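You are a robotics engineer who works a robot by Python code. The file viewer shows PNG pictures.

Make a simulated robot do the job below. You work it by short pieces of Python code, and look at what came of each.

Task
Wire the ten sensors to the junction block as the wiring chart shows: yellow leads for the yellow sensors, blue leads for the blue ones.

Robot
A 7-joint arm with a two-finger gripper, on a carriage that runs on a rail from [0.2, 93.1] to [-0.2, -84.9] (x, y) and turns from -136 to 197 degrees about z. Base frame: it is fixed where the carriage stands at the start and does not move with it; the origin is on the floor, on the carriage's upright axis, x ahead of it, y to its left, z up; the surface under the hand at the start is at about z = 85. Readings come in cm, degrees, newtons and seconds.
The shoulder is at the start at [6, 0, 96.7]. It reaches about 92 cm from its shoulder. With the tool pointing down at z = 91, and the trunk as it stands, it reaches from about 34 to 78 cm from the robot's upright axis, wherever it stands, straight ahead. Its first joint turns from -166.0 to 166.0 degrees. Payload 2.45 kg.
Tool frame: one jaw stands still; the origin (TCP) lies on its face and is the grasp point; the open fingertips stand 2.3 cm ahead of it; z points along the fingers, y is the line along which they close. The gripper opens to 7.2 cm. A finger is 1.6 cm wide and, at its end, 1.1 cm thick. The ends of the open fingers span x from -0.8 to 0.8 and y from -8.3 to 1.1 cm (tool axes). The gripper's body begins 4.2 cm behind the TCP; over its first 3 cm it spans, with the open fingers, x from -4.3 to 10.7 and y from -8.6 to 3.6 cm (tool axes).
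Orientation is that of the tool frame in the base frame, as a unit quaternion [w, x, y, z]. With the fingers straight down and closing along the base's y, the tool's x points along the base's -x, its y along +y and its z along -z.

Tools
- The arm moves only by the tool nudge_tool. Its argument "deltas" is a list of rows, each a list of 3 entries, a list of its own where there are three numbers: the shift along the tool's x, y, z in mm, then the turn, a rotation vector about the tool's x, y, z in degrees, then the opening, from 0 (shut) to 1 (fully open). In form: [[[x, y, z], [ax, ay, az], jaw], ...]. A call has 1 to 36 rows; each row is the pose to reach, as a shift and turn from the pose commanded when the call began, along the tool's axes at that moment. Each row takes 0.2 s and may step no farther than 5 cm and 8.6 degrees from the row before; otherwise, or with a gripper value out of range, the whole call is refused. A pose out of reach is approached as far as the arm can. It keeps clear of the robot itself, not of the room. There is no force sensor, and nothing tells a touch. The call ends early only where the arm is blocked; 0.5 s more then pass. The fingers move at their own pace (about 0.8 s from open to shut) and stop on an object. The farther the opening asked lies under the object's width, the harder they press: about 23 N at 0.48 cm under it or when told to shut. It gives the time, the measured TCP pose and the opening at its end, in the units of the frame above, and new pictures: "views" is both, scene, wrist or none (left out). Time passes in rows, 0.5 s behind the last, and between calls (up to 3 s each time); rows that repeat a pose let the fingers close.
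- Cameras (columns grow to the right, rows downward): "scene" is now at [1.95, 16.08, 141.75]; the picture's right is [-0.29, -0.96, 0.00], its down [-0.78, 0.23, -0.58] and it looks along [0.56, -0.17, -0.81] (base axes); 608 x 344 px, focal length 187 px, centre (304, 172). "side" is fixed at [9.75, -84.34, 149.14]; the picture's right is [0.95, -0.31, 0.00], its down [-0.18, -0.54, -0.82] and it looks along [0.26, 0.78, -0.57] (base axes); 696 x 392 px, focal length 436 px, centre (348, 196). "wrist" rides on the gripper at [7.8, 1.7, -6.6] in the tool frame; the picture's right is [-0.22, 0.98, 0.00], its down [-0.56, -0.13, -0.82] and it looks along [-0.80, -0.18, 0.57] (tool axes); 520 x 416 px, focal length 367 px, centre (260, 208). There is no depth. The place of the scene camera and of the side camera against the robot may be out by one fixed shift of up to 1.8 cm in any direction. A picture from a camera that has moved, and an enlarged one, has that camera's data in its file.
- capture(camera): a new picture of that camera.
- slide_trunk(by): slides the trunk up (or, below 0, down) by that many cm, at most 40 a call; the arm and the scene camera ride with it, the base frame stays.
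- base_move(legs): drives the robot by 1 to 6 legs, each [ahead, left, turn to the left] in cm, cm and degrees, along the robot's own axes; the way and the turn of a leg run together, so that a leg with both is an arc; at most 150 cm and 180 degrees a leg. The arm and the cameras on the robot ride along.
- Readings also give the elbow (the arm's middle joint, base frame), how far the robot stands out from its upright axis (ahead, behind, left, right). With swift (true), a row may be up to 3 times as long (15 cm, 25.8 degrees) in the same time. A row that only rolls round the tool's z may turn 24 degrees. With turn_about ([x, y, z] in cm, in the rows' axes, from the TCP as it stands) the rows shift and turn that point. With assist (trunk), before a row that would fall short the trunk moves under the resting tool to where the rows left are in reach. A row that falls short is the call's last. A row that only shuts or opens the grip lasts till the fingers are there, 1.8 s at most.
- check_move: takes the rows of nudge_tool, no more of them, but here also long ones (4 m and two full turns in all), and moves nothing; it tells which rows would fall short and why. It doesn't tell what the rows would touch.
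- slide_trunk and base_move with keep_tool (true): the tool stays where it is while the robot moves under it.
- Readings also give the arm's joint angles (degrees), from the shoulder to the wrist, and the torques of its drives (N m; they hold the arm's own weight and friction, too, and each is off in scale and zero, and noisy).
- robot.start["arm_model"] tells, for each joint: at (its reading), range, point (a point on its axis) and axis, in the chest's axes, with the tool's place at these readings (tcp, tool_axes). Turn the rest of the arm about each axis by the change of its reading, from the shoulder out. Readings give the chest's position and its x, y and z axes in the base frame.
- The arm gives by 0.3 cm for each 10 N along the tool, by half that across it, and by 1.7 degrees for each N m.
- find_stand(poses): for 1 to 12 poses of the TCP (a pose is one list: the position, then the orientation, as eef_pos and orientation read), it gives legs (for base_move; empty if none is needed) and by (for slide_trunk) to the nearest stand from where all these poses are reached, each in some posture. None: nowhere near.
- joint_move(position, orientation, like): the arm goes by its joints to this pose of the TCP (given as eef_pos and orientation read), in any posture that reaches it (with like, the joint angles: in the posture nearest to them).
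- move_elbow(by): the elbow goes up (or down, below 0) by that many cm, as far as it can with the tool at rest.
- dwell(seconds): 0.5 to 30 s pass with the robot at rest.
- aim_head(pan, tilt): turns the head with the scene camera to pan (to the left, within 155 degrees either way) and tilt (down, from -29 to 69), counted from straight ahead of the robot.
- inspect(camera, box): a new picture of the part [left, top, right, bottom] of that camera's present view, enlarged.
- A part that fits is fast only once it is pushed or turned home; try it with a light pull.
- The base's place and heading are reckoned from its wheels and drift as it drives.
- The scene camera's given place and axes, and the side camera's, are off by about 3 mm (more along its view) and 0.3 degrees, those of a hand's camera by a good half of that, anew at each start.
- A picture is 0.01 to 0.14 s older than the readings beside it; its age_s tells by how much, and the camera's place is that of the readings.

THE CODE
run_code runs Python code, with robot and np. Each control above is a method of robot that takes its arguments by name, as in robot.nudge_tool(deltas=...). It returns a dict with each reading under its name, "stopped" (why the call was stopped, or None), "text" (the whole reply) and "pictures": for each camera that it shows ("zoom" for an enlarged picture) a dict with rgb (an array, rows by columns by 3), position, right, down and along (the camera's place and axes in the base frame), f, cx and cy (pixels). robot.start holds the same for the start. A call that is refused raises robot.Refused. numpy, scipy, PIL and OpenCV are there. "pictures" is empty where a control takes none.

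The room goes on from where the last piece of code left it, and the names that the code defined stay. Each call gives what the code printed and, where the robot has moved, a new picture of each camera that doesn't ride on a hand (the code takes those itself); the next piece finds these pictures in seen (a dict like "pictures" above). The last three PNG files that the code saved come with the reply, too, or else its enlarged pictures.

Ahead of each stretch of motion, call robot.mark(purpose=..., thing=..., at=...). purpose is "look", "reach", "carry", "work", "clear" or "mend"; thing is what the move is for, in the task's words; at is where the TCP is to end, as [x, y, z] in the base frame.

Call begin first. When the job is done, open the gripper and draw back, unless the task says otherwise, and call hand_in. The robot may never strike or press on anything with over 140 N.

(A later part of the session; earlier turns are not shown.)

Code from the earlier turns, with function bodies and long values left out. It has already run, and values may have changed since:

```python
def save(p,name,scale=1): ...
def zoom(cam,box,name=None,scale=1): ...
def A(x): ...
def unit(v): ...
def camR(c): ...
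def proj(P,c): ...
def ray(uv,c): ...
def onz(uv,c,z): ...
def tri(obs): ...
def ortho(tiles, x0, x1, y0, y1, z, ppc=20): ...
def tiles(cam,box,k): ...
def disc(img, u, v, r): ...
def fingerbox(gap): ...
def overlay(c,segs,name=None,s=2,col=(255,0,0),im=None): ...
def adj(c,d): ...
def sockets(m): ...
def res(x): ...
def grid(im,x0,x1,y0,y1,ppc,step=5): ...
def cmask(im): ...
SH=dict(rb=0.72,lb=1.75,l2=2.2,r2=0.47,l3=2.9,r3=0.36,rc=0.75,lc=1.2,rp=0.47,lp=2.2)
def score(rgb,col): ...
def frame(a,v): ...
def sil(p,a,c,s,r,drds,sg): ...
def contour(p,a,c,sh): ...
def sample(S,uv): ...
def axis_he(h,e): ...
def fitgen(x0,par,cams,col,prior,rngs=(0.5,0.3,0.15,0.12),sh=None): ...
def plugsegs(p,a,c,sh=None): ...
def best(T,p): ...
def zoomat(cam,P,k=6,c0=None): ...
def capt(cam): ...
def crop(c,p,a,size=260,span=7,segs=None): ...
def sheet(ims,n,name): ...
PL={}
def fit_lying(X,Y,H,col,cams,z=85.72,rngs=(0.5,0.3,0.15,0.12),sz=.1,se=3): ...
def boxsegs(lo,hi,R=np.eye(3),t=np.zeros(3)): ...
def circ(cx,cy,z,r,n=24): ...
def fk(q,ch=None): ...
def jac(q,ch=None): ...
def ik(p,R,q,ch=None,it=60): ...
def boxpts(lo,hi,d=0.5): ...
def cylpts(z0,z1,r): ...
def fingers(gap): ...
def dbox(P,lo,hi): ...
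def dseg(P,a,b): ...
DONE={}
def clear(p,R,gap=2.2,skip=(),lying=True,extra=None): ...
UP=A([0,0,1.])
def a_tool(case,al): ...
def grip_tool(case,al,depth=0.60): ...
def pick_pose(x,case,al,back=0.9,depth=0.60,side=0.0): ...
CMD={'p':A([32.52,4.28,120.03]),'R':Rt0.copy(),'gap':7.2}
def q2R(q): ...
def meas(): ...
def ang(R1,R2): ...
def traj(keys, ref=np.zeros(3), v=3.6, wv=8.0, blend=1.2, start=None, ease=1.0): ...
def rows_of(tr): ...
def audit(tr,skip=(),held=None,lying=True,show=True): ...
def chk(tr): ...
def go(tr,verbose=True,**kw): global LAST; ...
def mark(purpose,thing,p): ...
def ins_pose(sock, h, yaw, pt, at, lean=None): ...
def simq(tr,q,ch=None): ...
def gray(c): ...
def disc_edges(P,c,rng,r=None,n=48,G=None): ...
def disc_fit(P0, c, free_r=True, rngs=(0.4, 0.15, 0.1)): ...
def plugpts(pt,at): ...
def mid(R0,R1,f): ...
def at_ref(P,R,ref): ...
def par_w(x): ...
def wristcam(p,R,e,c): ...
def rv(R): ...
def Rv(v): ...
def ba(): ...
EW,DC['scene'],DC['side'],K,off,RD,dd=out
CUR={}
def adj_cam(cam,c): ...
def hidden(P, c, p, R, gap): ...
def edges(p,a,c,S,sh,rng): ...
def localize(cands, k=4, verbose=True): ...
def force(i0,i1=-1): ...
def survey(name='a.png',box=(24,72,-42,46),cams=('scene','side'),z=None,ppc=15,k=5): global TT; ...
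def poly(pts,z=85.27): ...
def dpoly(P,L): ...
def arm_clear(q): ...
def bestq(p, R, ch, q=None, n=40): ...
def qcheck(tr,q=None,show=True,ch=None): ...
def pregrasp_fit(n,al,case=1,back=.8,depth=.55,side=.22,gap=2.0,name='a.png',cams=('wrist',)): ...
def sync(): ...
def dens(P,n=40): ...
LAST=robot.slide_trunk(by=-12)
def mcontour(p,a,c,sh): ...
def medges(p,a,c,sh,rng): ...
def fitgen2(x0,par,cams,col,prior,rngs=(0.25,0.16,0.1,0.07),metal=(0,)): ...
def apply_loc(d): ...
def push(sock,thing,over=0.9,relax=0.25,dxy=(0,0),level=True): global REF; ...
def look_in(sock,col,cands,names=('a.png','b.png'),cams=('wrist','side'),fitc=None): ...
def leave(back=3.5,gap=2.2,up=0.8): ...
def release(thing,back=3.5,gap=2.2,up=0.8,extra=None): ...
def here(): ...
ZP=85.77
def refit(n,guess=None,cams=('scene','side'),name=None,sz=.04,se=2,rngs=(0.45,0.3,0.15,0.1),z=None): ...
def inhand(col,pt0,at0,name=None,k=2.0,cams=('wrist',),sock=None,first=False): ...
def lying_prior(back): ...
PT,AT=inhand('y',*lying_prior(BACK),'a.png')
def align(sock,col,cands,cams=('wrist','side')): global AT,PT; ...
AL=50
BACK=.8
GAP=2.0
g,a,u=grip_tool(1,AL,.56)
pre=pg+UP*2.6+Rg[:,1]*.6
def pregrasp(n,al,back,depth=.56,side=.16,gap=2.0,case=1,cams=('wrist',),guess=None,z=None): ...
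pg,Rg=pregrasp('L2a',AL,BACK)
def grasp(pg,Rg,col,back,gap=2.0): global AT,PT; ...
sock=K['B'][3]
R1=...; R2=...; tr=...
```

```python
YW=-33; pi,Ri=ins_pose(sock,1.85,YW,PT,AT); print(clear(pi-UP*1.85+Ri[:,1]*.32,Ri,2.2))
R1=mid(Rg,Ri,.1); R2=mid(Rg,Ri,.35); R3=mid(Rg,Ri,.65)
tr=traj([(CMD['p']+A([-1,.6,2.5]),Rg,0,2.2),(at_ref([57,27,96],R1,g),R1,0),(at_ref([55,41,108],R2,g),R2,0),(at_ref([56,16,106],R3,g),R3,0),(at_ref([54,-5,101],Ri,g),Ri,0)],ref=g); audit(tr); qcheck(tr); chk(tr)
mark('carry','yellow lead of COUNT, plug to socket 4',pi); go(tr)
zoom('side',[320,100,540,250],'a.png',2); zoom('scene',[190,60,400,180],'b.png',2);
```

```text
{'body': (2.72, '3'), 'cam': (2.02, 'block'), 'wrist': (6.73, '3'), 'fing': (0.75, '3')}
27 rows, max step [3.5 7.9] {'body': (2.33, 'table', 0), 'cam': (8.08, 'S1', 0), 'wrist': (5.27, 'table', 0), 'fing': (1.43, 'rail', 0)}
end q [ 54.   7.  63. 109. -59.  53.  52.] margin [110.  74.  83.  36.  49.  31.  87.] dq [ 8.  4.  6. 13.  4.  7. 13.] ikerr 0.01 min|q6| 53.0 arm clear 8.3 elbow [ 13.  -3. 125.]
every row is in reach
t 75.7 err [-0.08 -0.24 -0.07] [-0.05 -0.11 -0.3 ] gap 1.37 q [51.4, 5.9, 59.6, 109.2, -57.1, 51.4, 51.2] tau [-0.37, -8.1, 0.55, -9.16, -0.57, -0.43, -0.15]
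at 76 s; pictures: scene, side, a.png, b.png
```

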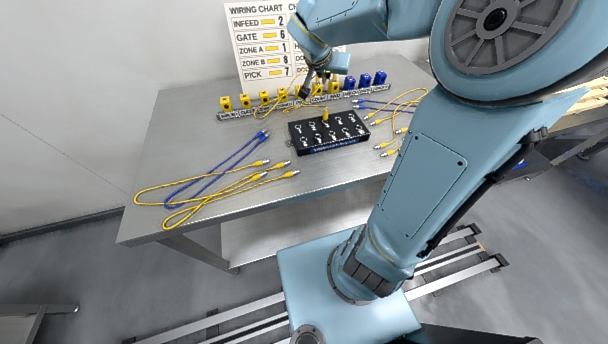

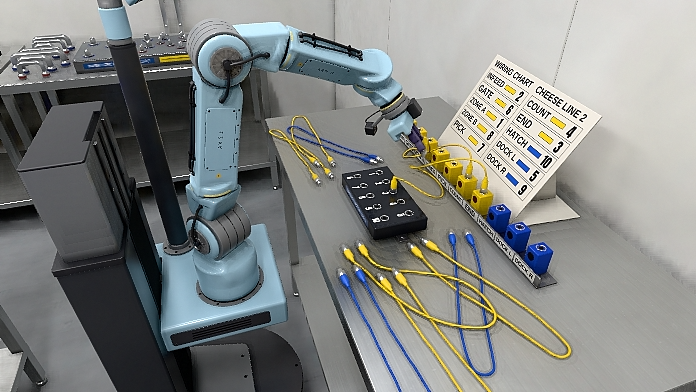

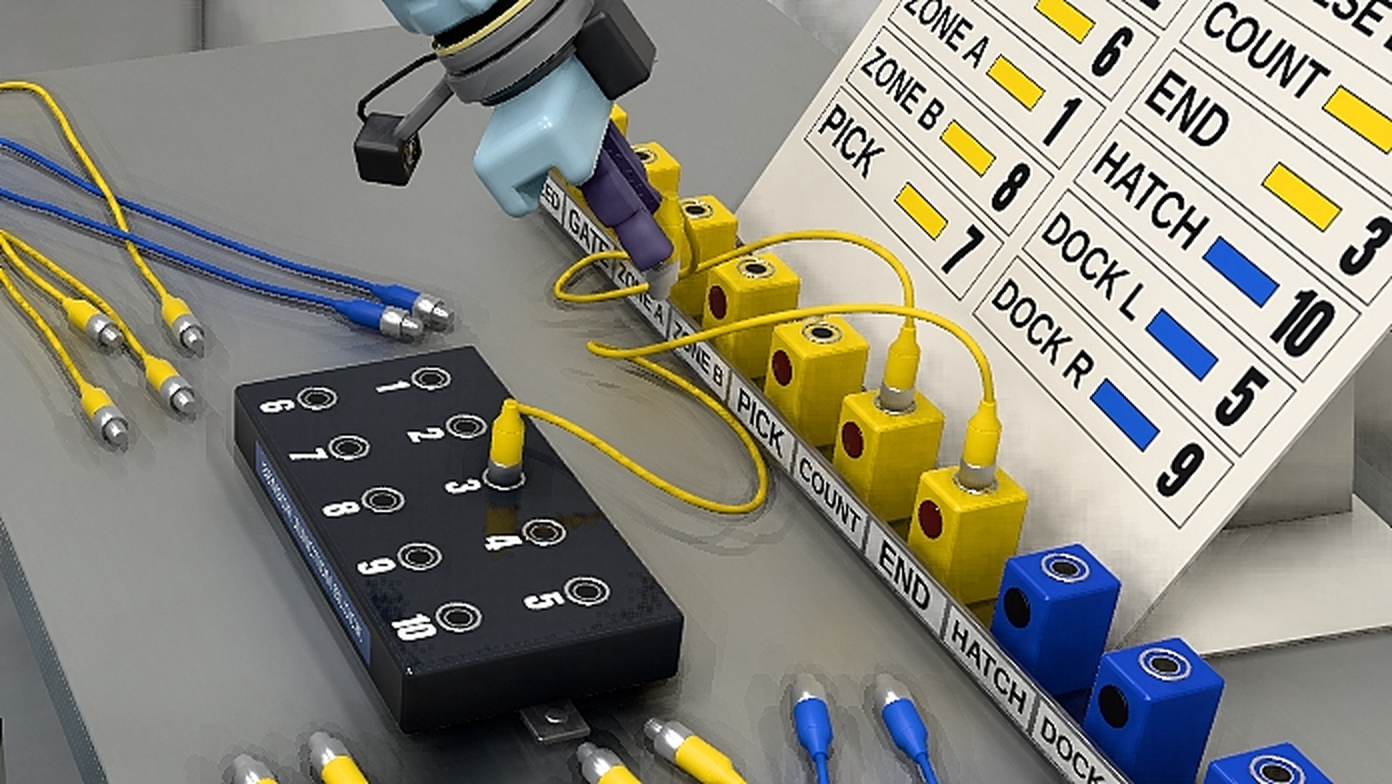

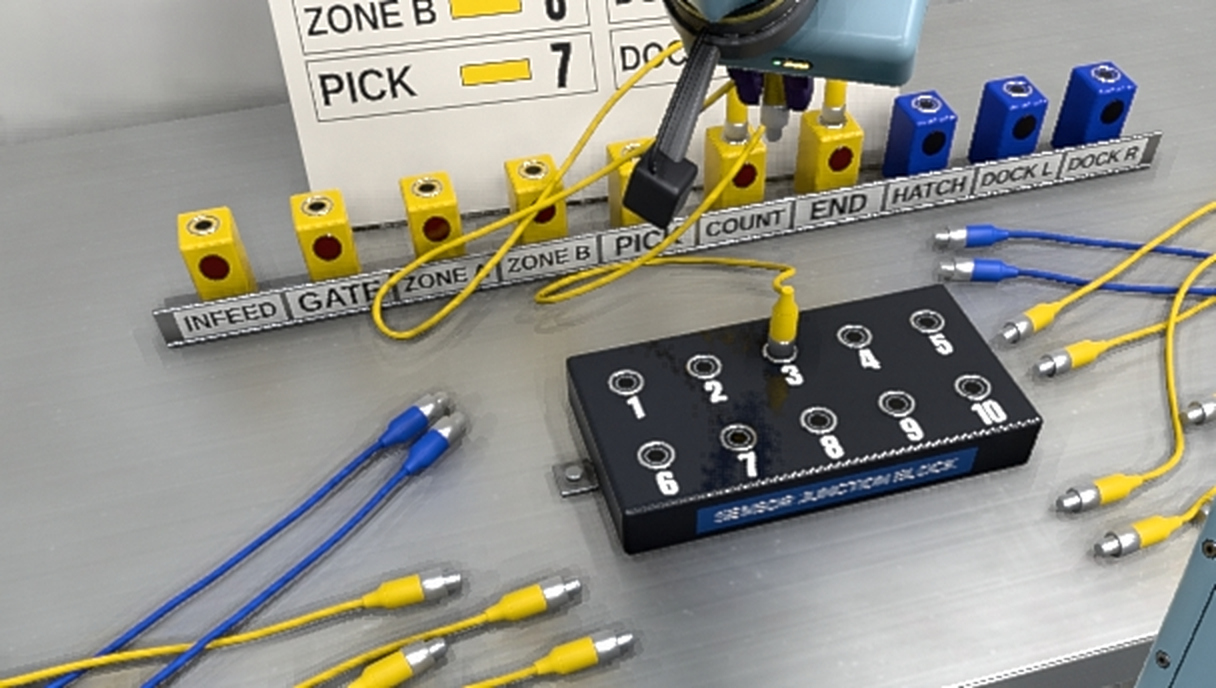

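```python
here(); sync()
tr=traj([(pi+A([1.2,-.3,3.5]),Ri,0,3),(pi,Ri,0,1.8)],ref=g,blend=.9); audit(tr,held={'plug':plugpts(PT,AT)}); go(tr)
O=align(sock,'y',[('B',i) for i in (3,4,9)]); zoom('side',[320,100,540,250],'b.png',2);
```

```text
7 rows, max step [2.7 0. ] {'body': (4.19, '3', 6), 'cam': (3.88, 'block', 6), 'wrist': (8.15, '3', 6), 'fing': (1.37, '3', 6), 'plug': (0.8, 'block', 6)}
t 77.6 err [-0.06  0.19 -0.11] [ 0.02 -0.12 -0.16] gap 1.37 q [59.0, -1.4, 56.6, 129.6, -55.4, 27.9, 63.3] tau [0.09, -4.98, -1.0, -7.95, -0.48, -0.48, -0.07]
   B 3 [-0.132  0.253] 0.522 48
   B 4 [-0.13   0.345] 0.522 48
  shift [-0.03  -0.092  0.097 -0.016 -0.006 -0.025] n 2 chi2 1.3
reading-cmd [ 0.009  0.227 -0.076] true-cmd [-0.023  0.131  0.024]
in hand [ 0.12  -0.636  2.622] axial,depth,lat [-0.019 -0.052 -0.021] tilt [ 0.059 -0.057] [30, 26, 39] 0.41 ('tip-socket', array([-0.07 ,  0.143,  0.974]), 'lean', array([-0.191, -0.551]))
at 78 s; pictures: scene, side, a.png, b.png
```

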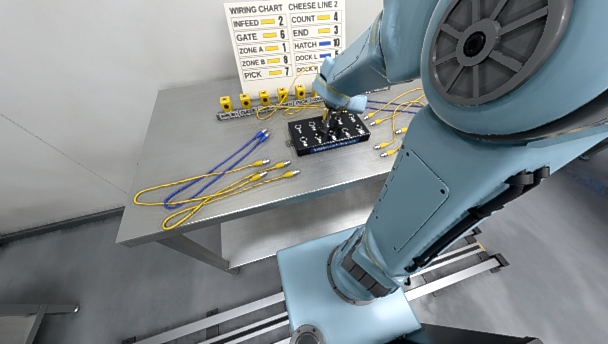

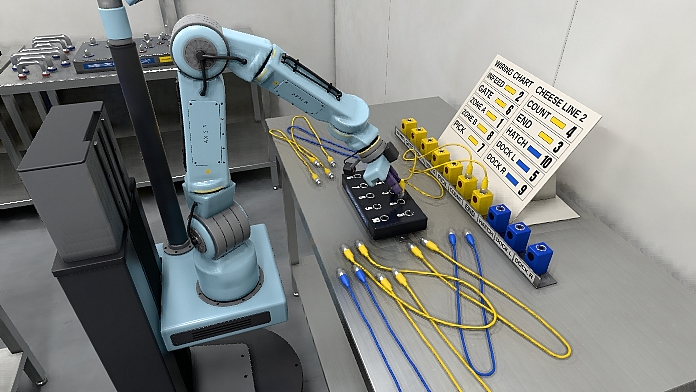

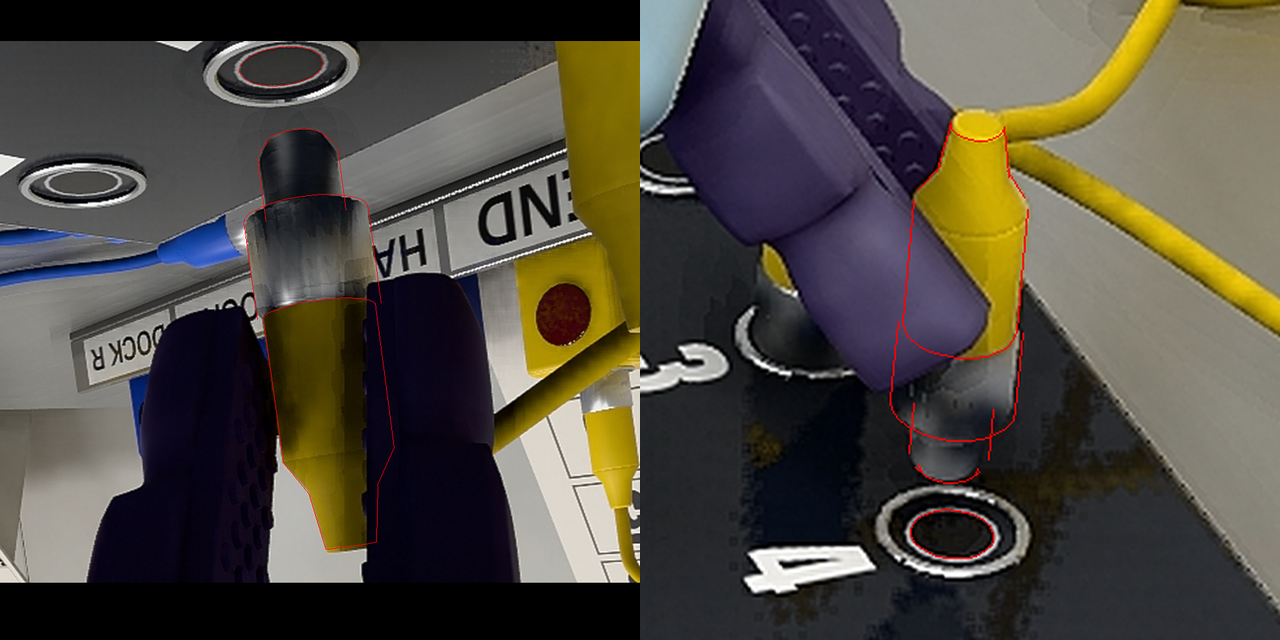

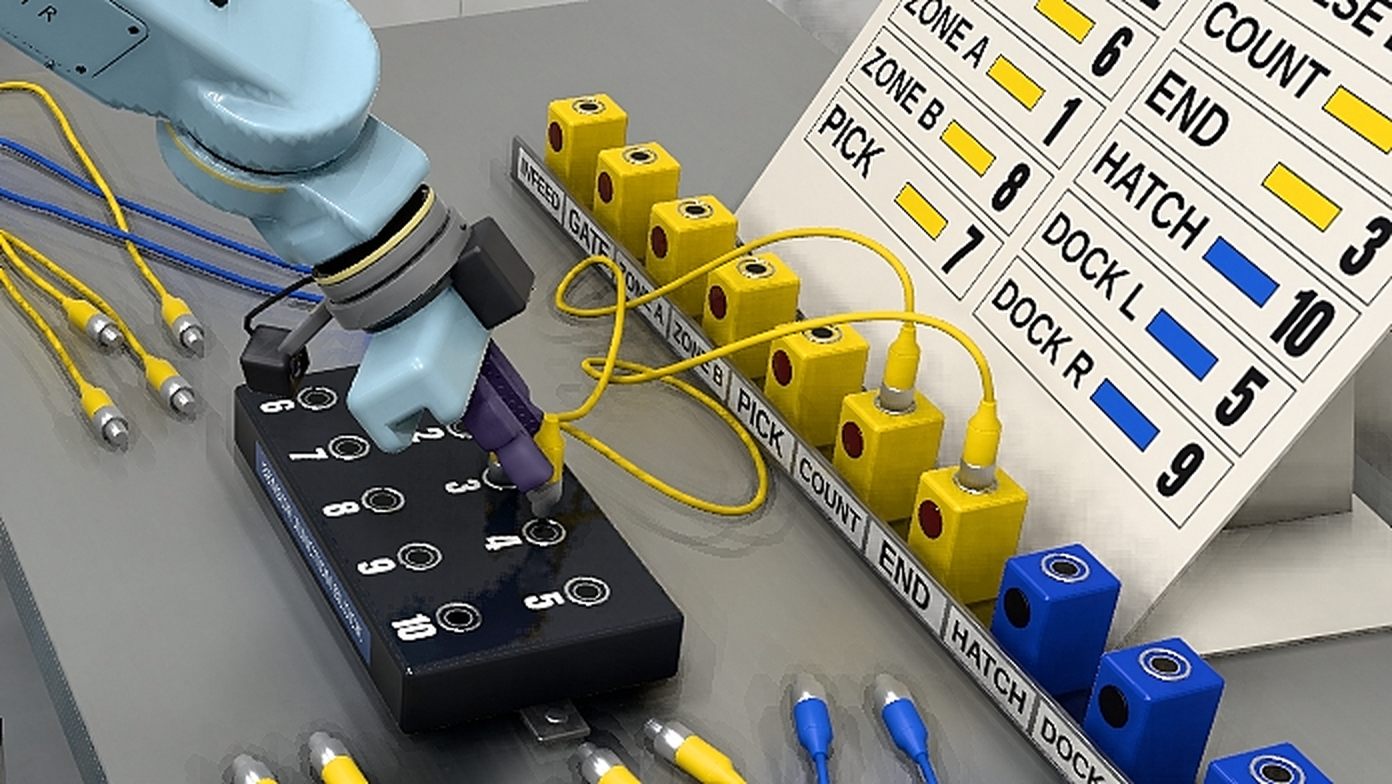

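```python
push(sock,'push the plug into socket 4',level=False,dxy=(-.01,0.02))
look_in(sock,'y',[('B',4)]);
```

```text
seated clearance {'body': (2.67, '3'), 'cam': (1.99, 'block'), 'wrist': (6.6, '3'), 'fing': (0.93, 'block')}
t 80.0 err [-0.05  0.1   0.31] [-0.35 -0.24 -0.25] gap 1.37 q [57.1, 2.2, 56.8, 131.5, -68.9, 29.0, 76.3] tau [-1.31, -3.9, 1.12, -6.85, -0.08, -0.83, -0.09]
force [ 0.38  -3.966  2.678]
n sockets 1 true-cmd [0.006 0.121 0.269] edges [31, 30] 0.51 in hand moved [-0.013 -0.039  0.011] tilt [-1.691 -0.238] collar-socket [-0.016 -0.028  0.002]
at 80 s; pictures: scene, side, a.png
```

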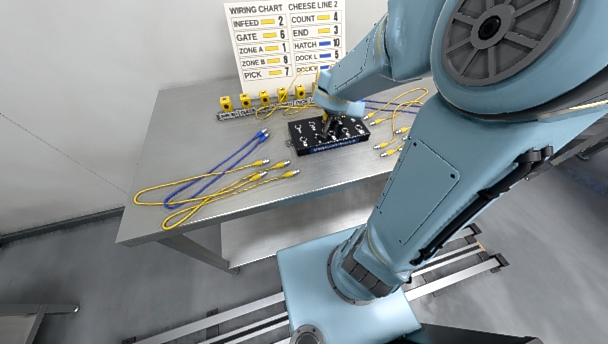

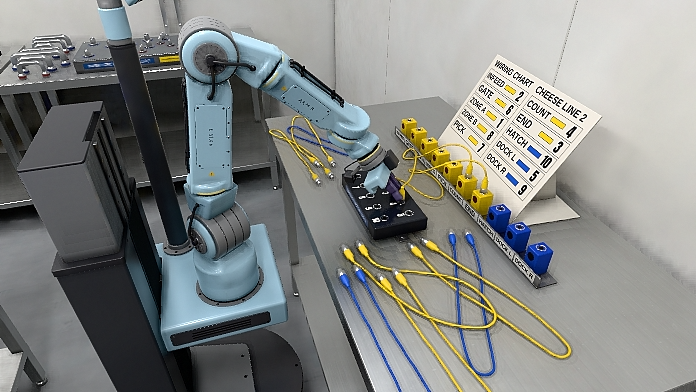

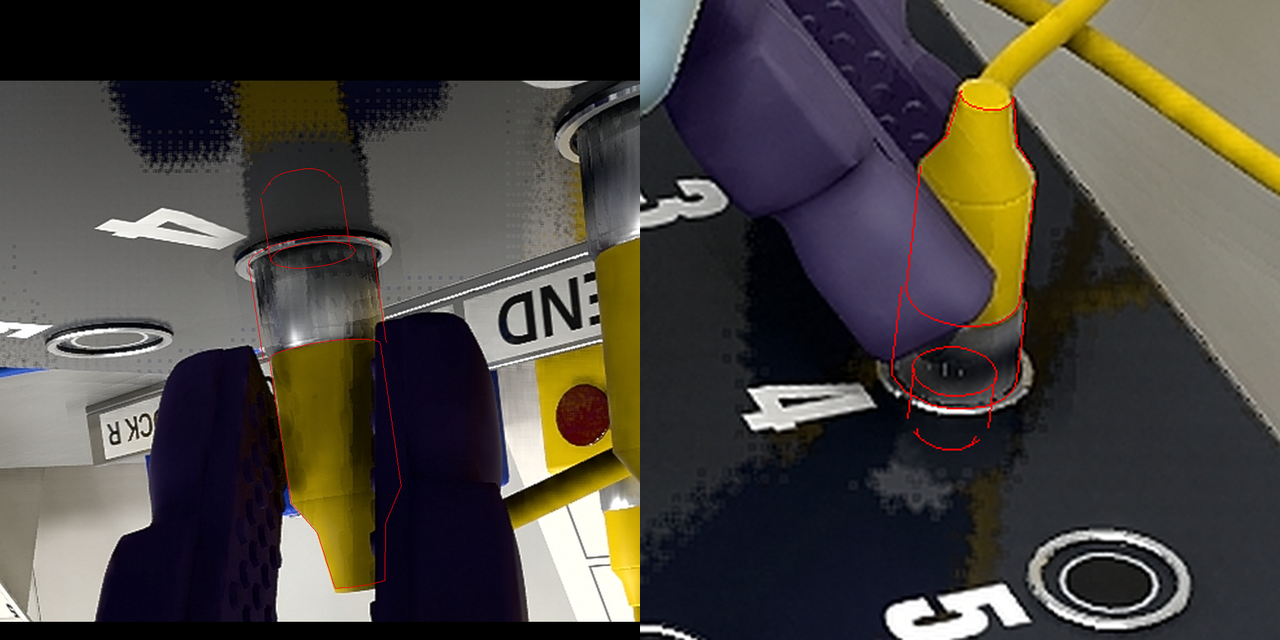

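```python
DONE['4']=sock
release('yellow lead, plug in socket 4',back=3.5,up=1.5); here(); sync()
ims=refit('R1a',cams=('side',))+refit('R1b',cams=('side',))+refit('L3a')+refit('L3b',(49.5,15.7,-55)); sheet(ims,3,'a.png')
AL=48;BACK=.8;GAP=2.0; g,a,u=grip_tool(1,AL,.56)
pg,Rg=pick_pose(PL['R1a'][0],1,AL,back=BACK,depth=.56,side=.16); pre=pg+UP*2.6+Rg[:,1]*.6; print(clear(pg,Rg,GAP,skip=('R1a',)))
R1=mid(CMD['R'],Rg,.15); R2=mid(CMD['R'],Rg,.6)
tr=traj([(at_ref([44,-8,99],R1,g),R1,GAP),(at_ref([38,-16,97],R2,g),R2,GAP),(pre+UP*2.5,Rg,GAP),(pre,Rg,GAP,2.2)],ref=g); audit(tr); Q=qcheck(tr); chk(tr)
pi,Ri=ins_pose(K['B'][1],1.85,-30,g+a*BACK,a); print(clear(pi-UP*1.85,Ri,2.2))
R1=mid(Rg,Ri,.15); R2=mid(Rg,Ri,.8)
t2=traj([(pg+UP*3,Rg,0,2.2),(at_ref([36,-13,95],R1,g),R1,0),(at_ref([44,-2,99],R2,g),R2,0),(pi+UP*2.5,Ri,0),(pi,Ri,0,1.8)],ref=g,start=(pg,Rg,0)); qcheck(t2,Q[-1,:7]);
```

```text
t 82.1 err [0.14 0.11 0.03] [-0.15 -0.04  0.04] gap 2.23 q [57.1, -7.9, 53.0, 129.2, -38.7, 28.1, 47.7] tau [0.08, -3.28, -1.34, -8.46, -0.45, -0.49, -0.06]
R1a [ 34.514 -17.649  85.777  98.565   7.825] [45] 0.49 moved [-0.039  0.044  0.002  3.252  7.69 ]
R1b [ 31.116 -18.049  85.778  98.907   5.002] [44] 0.65 moved [-0.046  0.015  0.006  2.437  5.094]
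L3a [ 51.64   16.653  85.77  -55.411  -0.318] [42, 0] 0.09 moved [ 0.08   0.099  0.037  0.8   -0.133]
L3b [ 49.371  15.905  85.771 -48.121  -0.644] [45, 0] 0.27 moved [0.9   0.688 0.034 6.81  0.138]
{'body': (1.01, 'R4b'), 'cam': (8.63, 'block'), 'wrist': (3.87, 'R4b'), 'fing': (0.45, 'R1b')}
16 rows, max step [2.2 7.8] {'body': (3.47, 'R4a', 15), 'cam': (6.79, 'block', 0), 'wrist': (6.4, 'R4a', 15), 'fing': (1.38, 'R1a', 15)}
end q [ 60.  23.  19. 109. -11. 106.  -1.] margin [104.  75.  96.  19. 128.  55. 127.] dq [ 5.  4.  7.  5. 10. 11. 12.] ikerr 0.0 min|q6| 30.0 arm clear 12.7 elbow [ 17. -16. 120.]
every row is in reach
{'body': (4.89, 'block'), 'cam': (1.3, 'block'), 'wrist': (6.83, 'block'), 'fing': (0.83, 'block')}
end q [ 57.   1.  72. 130. -72.  39.  85.] margin [104.  75.  75.  17.  92.  58.  87.] dq [ 6.  5. 11.  3. 16.  8. 17.] ikerr 0.01 min|q6| 36.0 arm clear 11.6 elbow [ 10.   0. 125.]
at 82 s; pictures: scene, side, a.png
```

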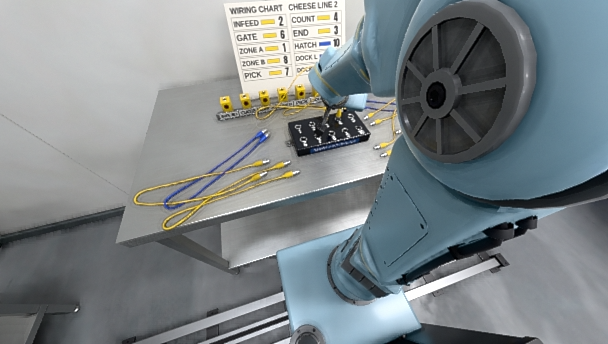

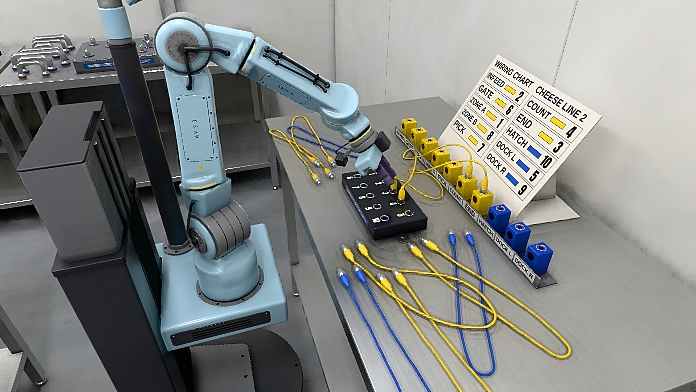

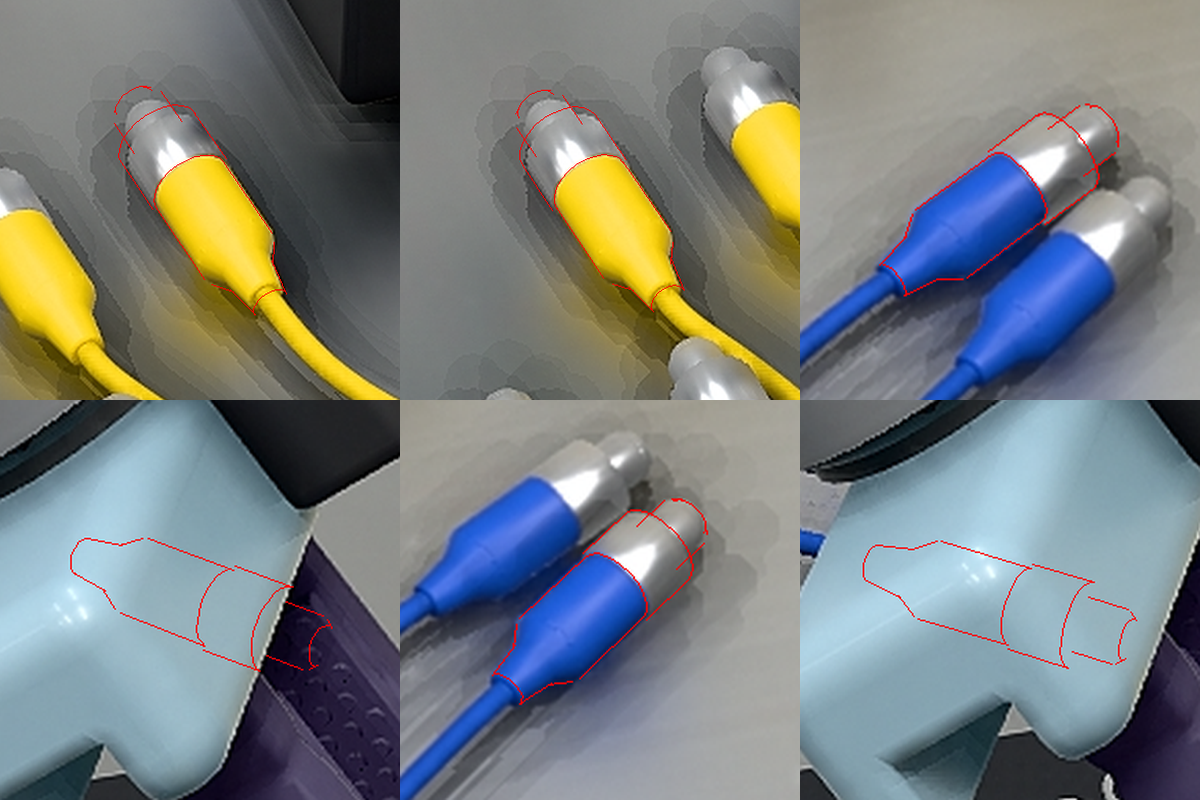

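```python
def refit(n,guess=None,cams=('scene','side'),name=None,rngs=(0.45,0.3,0.15,0.1),z=None,el=-1.0):
    z=z or ZP; col=PL[n][1]; x0=PL[n][0][[0,1,3]] if guess is None else A(guess); P0=A([x0[0],x0[1],z])
    Z=[zoomat(c,P0-axis_he(x0[2],0)*.4,6 if c!='wrist' else float(np.clip(np.linalg.norm(P0-capt('wrist')['position'])/6,1.2,6))) for c in cams]
    def par(x): return A([x[0],x[1],z]),axis_he(x[2],el),SH
    pri=lambda x:(x-x0)/A([2,2,20])
    x,nn,md=fitgen(x0,par,Z,col,pri,rngs=rngs)
    if cams[0]=='wrist': x,nn,md=fitgen2(x,par,Z,col,pri,rngs=(.12,.08))
    x=A([x[0],x[1],z,x[2],el]); print(n,x,nn,round(md,2),'moved',(x-PL[n][0])[[0,1,3]]); PL[n]=(x,col)
    ims=[crop(c,x[:3],axis_he(x[3],x[4]),400) for c in Z]
    if name: sheet(ims,len(ims),name)
    return ims
refit('R1a',cams=('side',)); refit('R1b',cams=('side',))
def reach_to(n,thing,vias,al=48,back=.8,gap=2.0,side=.16,depth=.56,case=1,run=True,h=2.6,off=.6,z=None):
    global AL,BACK,GAP,g,a,u,pg,Rg
    AL,BACK,GAP=al,back,gap; g,a,u=grip_tool(case,al,depth); x=PL[n][0].copy(); x[2]=z or ZP
    pg,Rg=pick_pose(x,case,al,back=back,depth=depth,side=side); pre=pg+UP*h+Rg[:,1]*off; print('at grasp',clear(pg,Rg,gap,skip=(n,)))
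    ks=[(at_ref(P,mid(CMD['R'],Rg,f),g),mid(CMD['R'],Rg,f),gap) for P,f in vias]
    tr=traj(ks+[(pre+UP*2.5,Rg,gap),(pre,Rg,gap,2.2)],ref=g); w_=audit(tr); Q=qcheck(tr); r=chk(tr)
    ok=min(v[0] for v in w_.values())>.4 and 'every row' in r['text']
    if run and ok: mark('reach',thing,pg); go(tr)
    elif run: raise RuntimeError('not run')
    return tr,Q
reach_to('R1a','yellow lead for INFEED, first plug',[([44,-8,99],.15),([38,-16,97],.6)])
pg,Rg=pregrasp('R1a',AL,BACK)
```

```text
R1a [ 34.519 -17.744  85.77   95.125  -1.   ] [42] 0.76 moved [ 0.004 -0.095 -3.439]
R1b [ 31.127 -18.105  85.77   96.872  -1.   ] [40] 0.66 moved [ 0.011 -0.055 -2.035]
at grasp {'body': (0.96, 'R4b'), 'cam': (8.69, 'block'), 'wrist': (3.78, 'R4b'), 'fing': (0.41, 'R1b')}
16 rows, max step [2.2 7.9] {'body': (3.4, 'R4a', 15), 'cam': (6.79, 'block', 0), 'wrist': (6.44, 'R4b', 15), 'fing': (1.38, 'R1a', 15)}
end q [ 60.  23.  18. 110.  -9. 104.   1.] margin [103.  75.  96.  19. 128.  57. 127.] dq [ 5.  3.  7.  5. 10. 11. 12.] ikerr 0.0 min|q6| 30.0 arm clear 12.9 elbow [ 16. -16. 121.]
every row is in reach
t 85.5 err [-0.18 -0.11  0.04] [ 0.13 -0.06 -0.19] gap 2.0 q [61.1, 22.9, 18.4, 109.7, -9.2, 104.8, 0.6] tau [-0.48, -16.55, 0.73, -6.33, 0.47, 0.62, 0.1]
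reading-cmd [-0.108 -0.099  0.059]
R1a [ 34.627 -17.801  85.77   93.99   -1.   ] [32, 37] 0.38 moved [ 0.108 -0.057 -1.136]
to go [-0.418 -0.031 -2.659] turn 1.1 {'body': (0.93, 'R4b'), 'cam': (8.73, 'block'), 'wrist': (3.77, 'R4b'), 'fing': (0.48, 'R1b')}
at 86 s; pictures: scene, side, a.png
```

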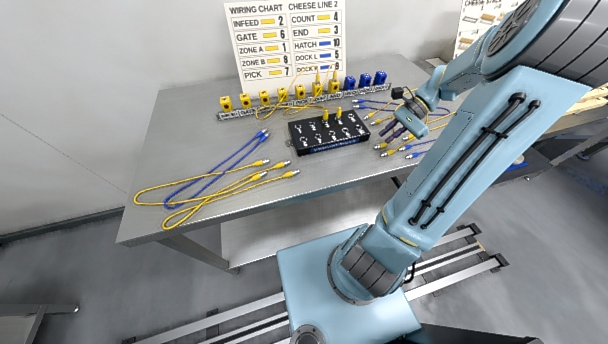

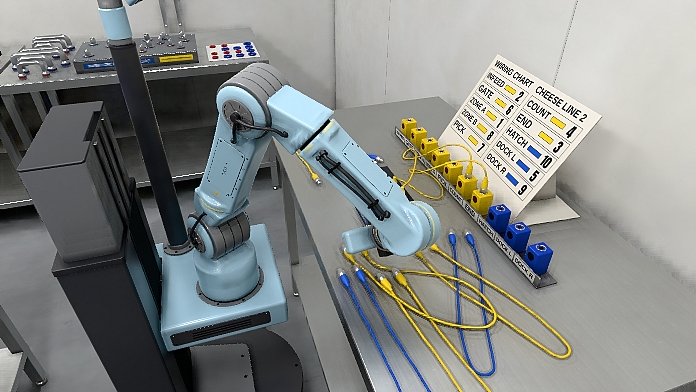

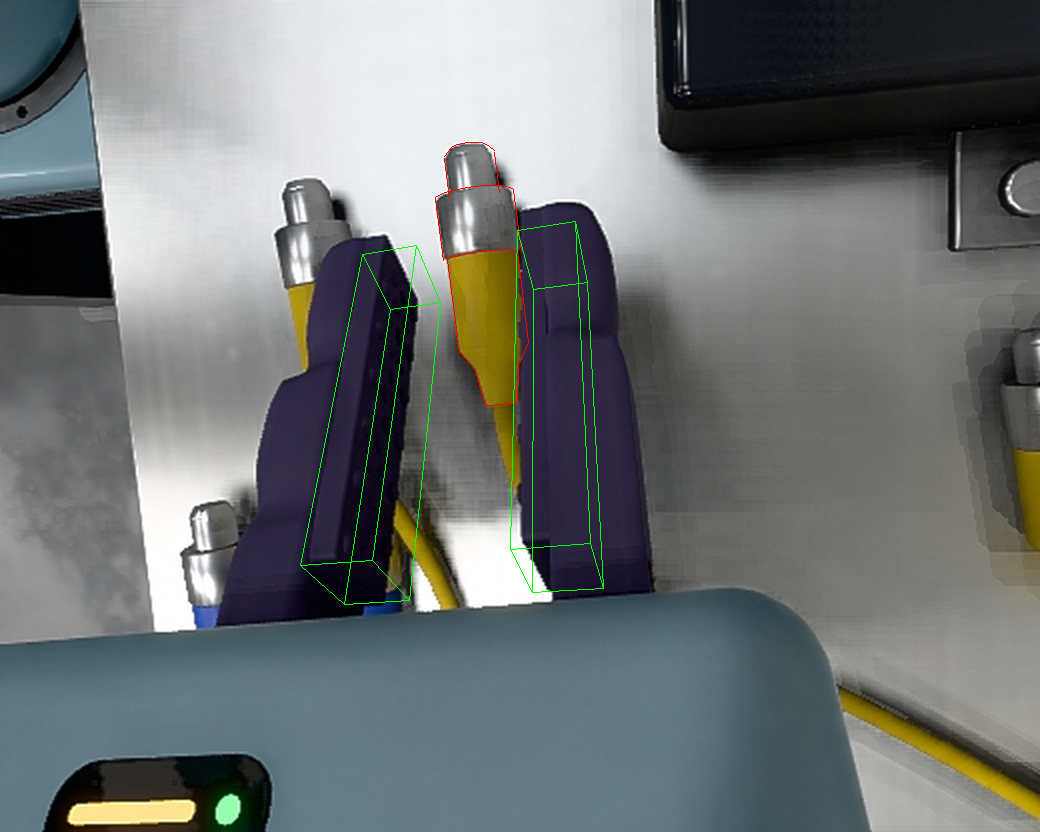

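```python
pg=pg+Rg[:,1]*.07
grasp(pg,Rg,'y',BACK); assert 1.28<LAST['finger_gap']<1.46; PL.pop('R1a')
def carry_to(sock,yaw,thing,vias,first=(0,0,3),last=(0,0,2.5),run=True,stop_before=None):
    global pi,Ri,YW
    YW=yaw; pi,Ri=ins_pose(sock,1.85,yaw,PT,AT); print('seated',clear(pi-UP*1.85+Ri[:,1]*.32,Ri,2.2)); R0=CMD['R']
    ks=([(CMD['p']+A(first),R0,0,2.2)] if first is not None else [])+[(at_ref(P,mid(R0,Ri,f),g),mid(R0,Ri,f),0) for P,f in vias]
    if stop_before is None: ks+=[(pi+A(last),Ri,0,3.0),(pi,Ri,0,1.8)]
    tr=traj(ks,ref=g); w_=audit(tr[1:],held={'plug':plugpts(PT,AT)}); Q=qcheck(tr); r=chk(tr)
    ok=min(v[0] for k,v in w_.items() if k not in('plug','fing'))>.4 and 'every row' in r['text']
    if run and ok: mark('carry',thing,pi); go(tr)
    elif run: raise RuntimeError('not run')
    return tr,Q
sock=K['B'][1]
carry_to(sock,-30,'yellow lead for INFEED, plug to socket 2',[([35.5,-13,95],.15),([43,-2,99],.8)],last=(-.5,0,2.5))
O=align(sock,'y',[('B',1),('B',4)]); zoom('side',[320,130,580,340],'b.png',2);
```

```text
t 87.2 err [ 0.04 -0.04  0.08] [ 0.27 -0.03  0.07] gap 1.37 q [60.5, 24.7, 17.1, 112.1, -6.5, 99.4, 1.4] tau [-0.25, -16.59, 0.88, -6.12, 0.37, 0.71, 0.1]
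reading-cmd [ 0.07  -0.012  0.075]
in hand [ 0.03  -0.658  2.65 ] axial,depth,lat [ 0.064  0.111 -0.043] tilt [-0.331  0.873] [26, 40] 0.52 
seated {'body': (5.03, 'block'), 'cam': (1.62, 'block'), 'wrist': (7.1, 'block'), 'fing': (0.88, 'block')}
18 rows, max step [3.4 7.8] {'body': (2.68, 'R4b', 0), 'cam': (3.48, 'block', 17), 'wrist': (5.62, 'R4b', 0), 'fing': (1.63, 'R1b', 0), 'plug': (0.8, 'block', 17)}
end q [ 76.  -2.  90. 129. -63.  35.  77.] margin [ 88.  73.  57.  18. 101.  60.  95.] dq [ 9.  5. 12.  3. 13.  8. 15.] ikerr 0.01 min|q6| 33.0 arm clear 11.7 elbow [  9.   2. 125.]
every row is in reach
t 91.6 err [-0.14 -0.09  0.04] [ 0.29  0.16 -0.03] gap 1.37 q [76.1, -5.8, 86.2, 129.8, -56.1, 31.3, 71.6] tau [0.03, 0.75, -1.33, -8.05, -0.45, -0.34, -0.07]
   B 1 [ 0.205 -0.062] 0.545 48
   B 4 [ 0.221 -0.356] 0.54 37
  shift [-0.016 -0.087 -0.093  0.018  0.009 -0.022] n 2 chi2 1.4
reading-cmd [-0.074 -0.066  0.042] true-cmd [-0.093 -0.156 -0.054]
in hand [ 0.055 -0.642  2.598] axial,depth,lat [-0.023 -0.053 -0.027] tilt [-0.29   0.046] [25, 30, 39] 0.41 ('tip-socket', array([-0.168, -0.122,  0.89 ]), 'lean', array([-0.82 , -0.352]))
at 92 s; pictures: scene, side, a.png, b.png
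```

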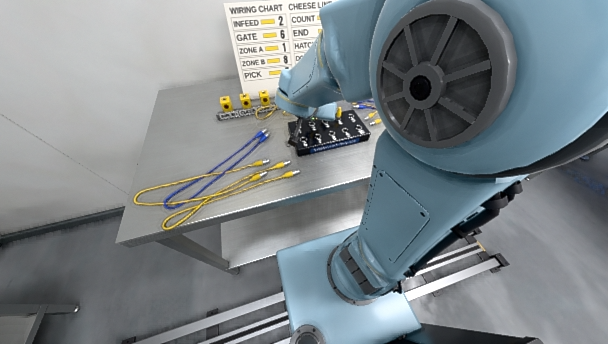

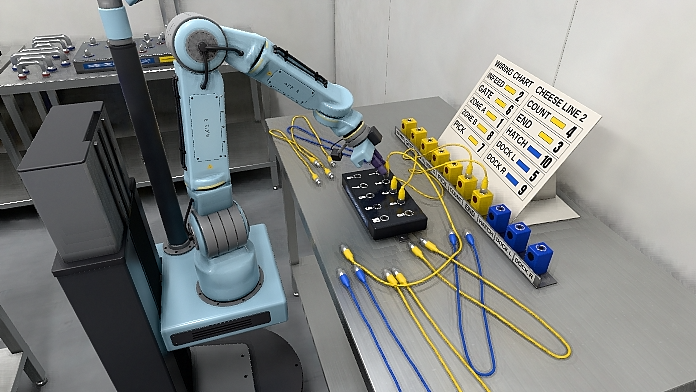

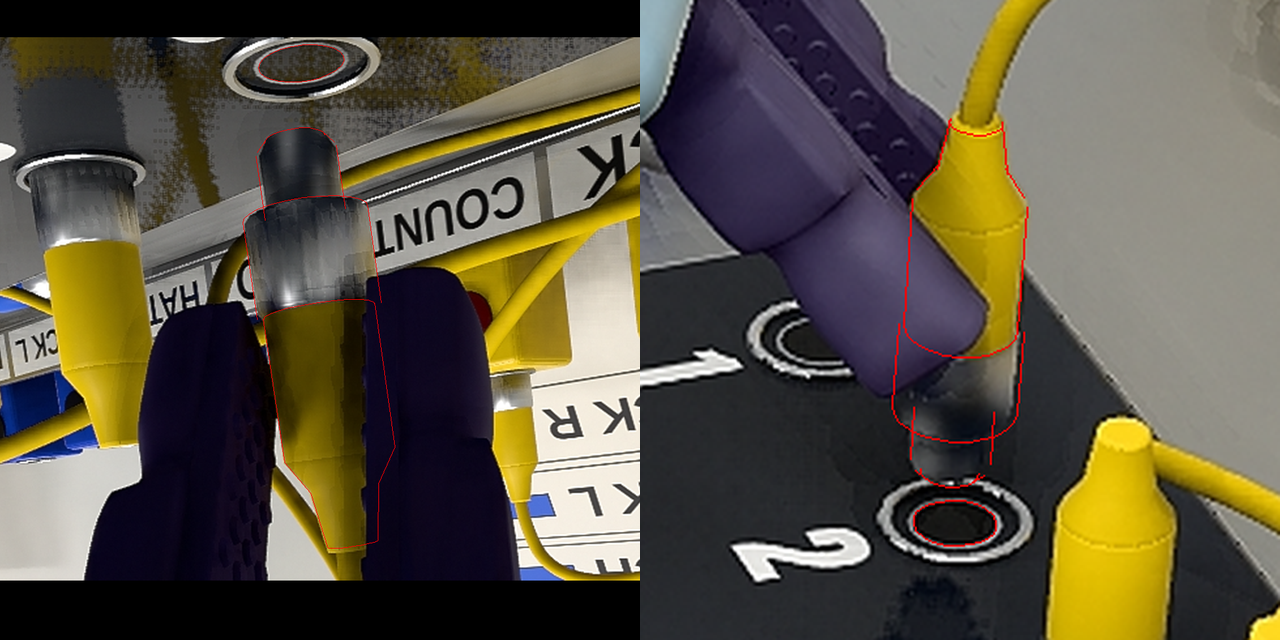

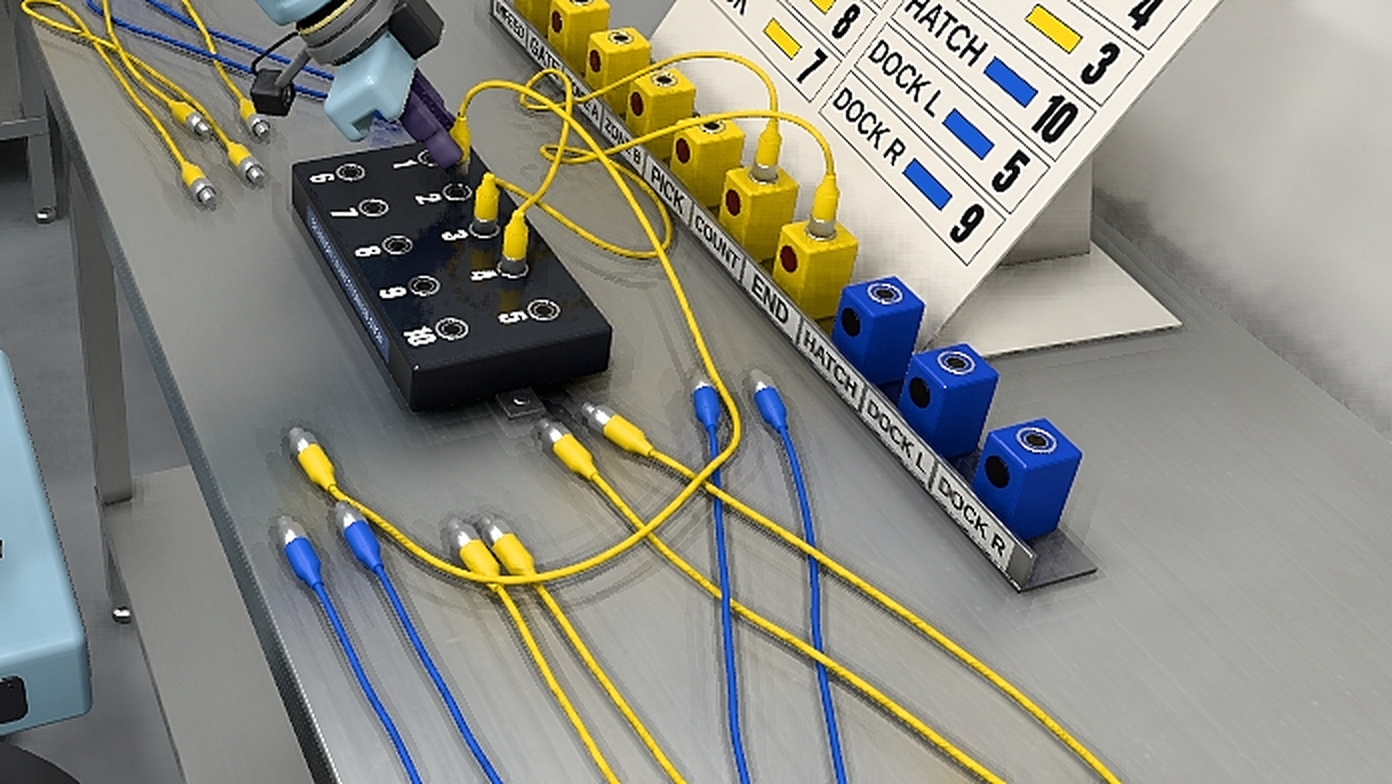

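```python
push(sock,'push the plug into socket 2',level=False,dxy=(-.01,0.0))
look_in(sock,'y',[('B',4)]);
```

```text
seated clearance {'body': (5.08, 'block'), 'cam': (1.66, 'block'), 'wrist': (7.14, 'block'), 'fing': (0.93, 'block')}
t 93.9 err [-0.07  0.05  0.08] [-0.26  0.04  0.02] gap 1.37 q [90.6, -10.0, 98.7, 131.7, -54.5, 24.9, 75.0] tau [-2.46, 3.42, 0.03, -8.33, -0.14, -1.19, -0.1]
force [-2.414 -4.217  2.882]
n sockets 0 true-cmd [0.007 0.032 0.065] edges [26, 28] 0.58 in hand moved [-0.162 -0.023 -0.126] tilt [-0.205 -1.418] collar-socket [0.147 0.121 0.084]
at 94 s; pictures: scene, side, a.png
```

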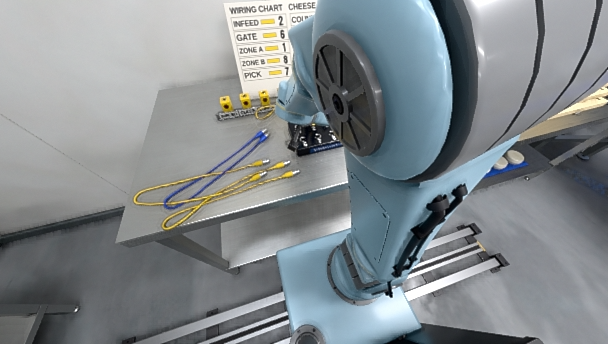

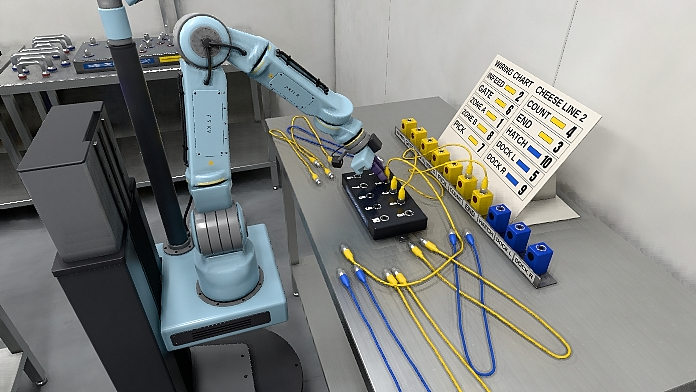

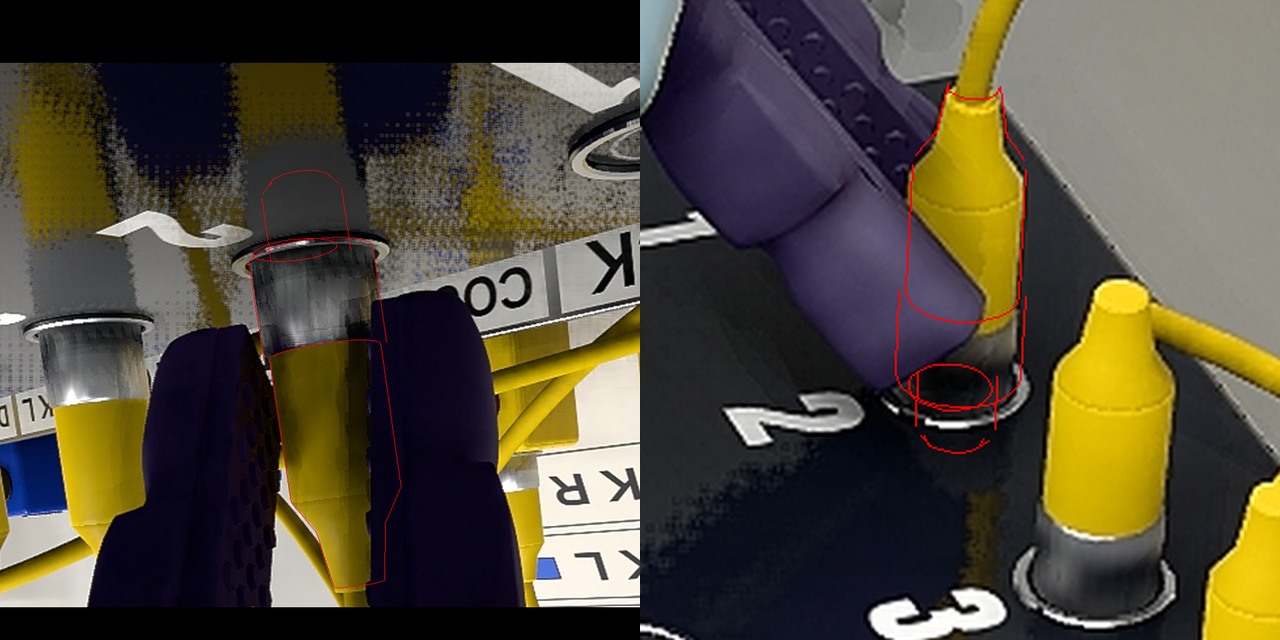

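```python
DONE['2']=sock
release('yellow lead, plug in socket 2',back=3.5,up=1.5); here(); sync()
ims=refit('R1b',cams=('side',))+refit('R4a',cams=('side',))+refit('R4b',(36.8,-28,97),cams=('side',))+refit('R5a',cams=('side',)); sheet(ims,4,'a.png')
tr,Q=reach_to('R1b','',[([41,-2,100],.15),([34,-15,97],.6)],al=47,side=.22,run=False)
pi,Ri=ins_pose(K['S'][0],1.85,-10,g+a*BACK,a)
for YW in (-15,15):
    pi,Ri=ins_pose(K['S'][0],1.85,YW,g+a*BACK,a)
    t2=traj([(pg+UP*3,Rg,0,2.2)]+[(at_ref(P,mid(Rg,Ri,f),g),mid(Rg,Ri,f),0) for P,f in (([36,-20,99],.1),([51,-12,111],.45),([55,14,111],.8),([62,29,103],1))]+[(pi+UP*2.5,Ri,0),(pi,Ri,0,1.8)],ref=g,start=(pg,Rg,0)); qcheck(t2,Q[-1,:7])
```

```text
t 96.0 err [-0.14  0.04  0.13] [-0.2   0.13 -0.09] gap 2.16 q [54.5, -9.8, 65.8, 128.7, -47.1, 34.7, 62.7] tau [-0.23, -1.31, -2.07, -8.26, -0.47, -0.44, -0.11]
R1b [ 31.058 -18.107  85.77   96.285  -1.   ] [41] 0.64 moved [-0.069 -0.002 -0.587]
R4a [ 38.709 -28.023  85.77   96.737  -1.   ] [44] 0.38 moved [ 0.001 -0.036 -0.67 ]
R4b [ 36.849 -27.89   85.77   96.506  -1.   ] [38] 0.67 moved [ 1.471  0.517 -0.291]
R5a [ 31.522 -24.645  85.77   93.074  -1.   ] [42] 0.46 moved [-0.038 -0.059 -0.224]
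at grasp {'body': (0.87, 'R5a'), 'cam': (9.2, 'block'), 'wrist': (4.35, 'R5a'), 'fing': (1.74, 'R5b')}
17 rows, max step [3.4 7.7] {'body': (3.47, 'R5a', 16), 'cam': (6.84, 'block', 0), 'wrist': (6.88, 'R5a', 16), 'fing': (1.36, 'R1b', 16)}
end q [ 49.  19.  -1. 114. -10. 108. -10.] margin [112.  69.  84.  19. 120.  53. 113.] dq [ 9.  4. 13.  2. 11.  8. 14.] ikerr 0.01 min|q6| 35.0 arm clear 12.8 elbow [ 17. -13. 122.]
every row is in reach
end q [-20.  33.  22.  80. -75.  63.  63.] margin [115.  85. 121.  31.  89.  41. 109.] dq [5. 4. 2. 5. 6. 6. 5.] ikerr 0.0 min|q6| 63.0 arm clear 9.3 elbow [ 29.  10. 117.]
end q [-11.  27.  23.  89. -51.  33.  36.] margin [115.  90. 117.  31. 113.  40. 136.] dq [4. 3. 2. 5. 6. 7. 5.] ikerr 0.0 min|q6| 33.0 arm clear 10.2 elbow [ 27.   6. 119.]
at 96 s; pictures: scene, side, a.png
```

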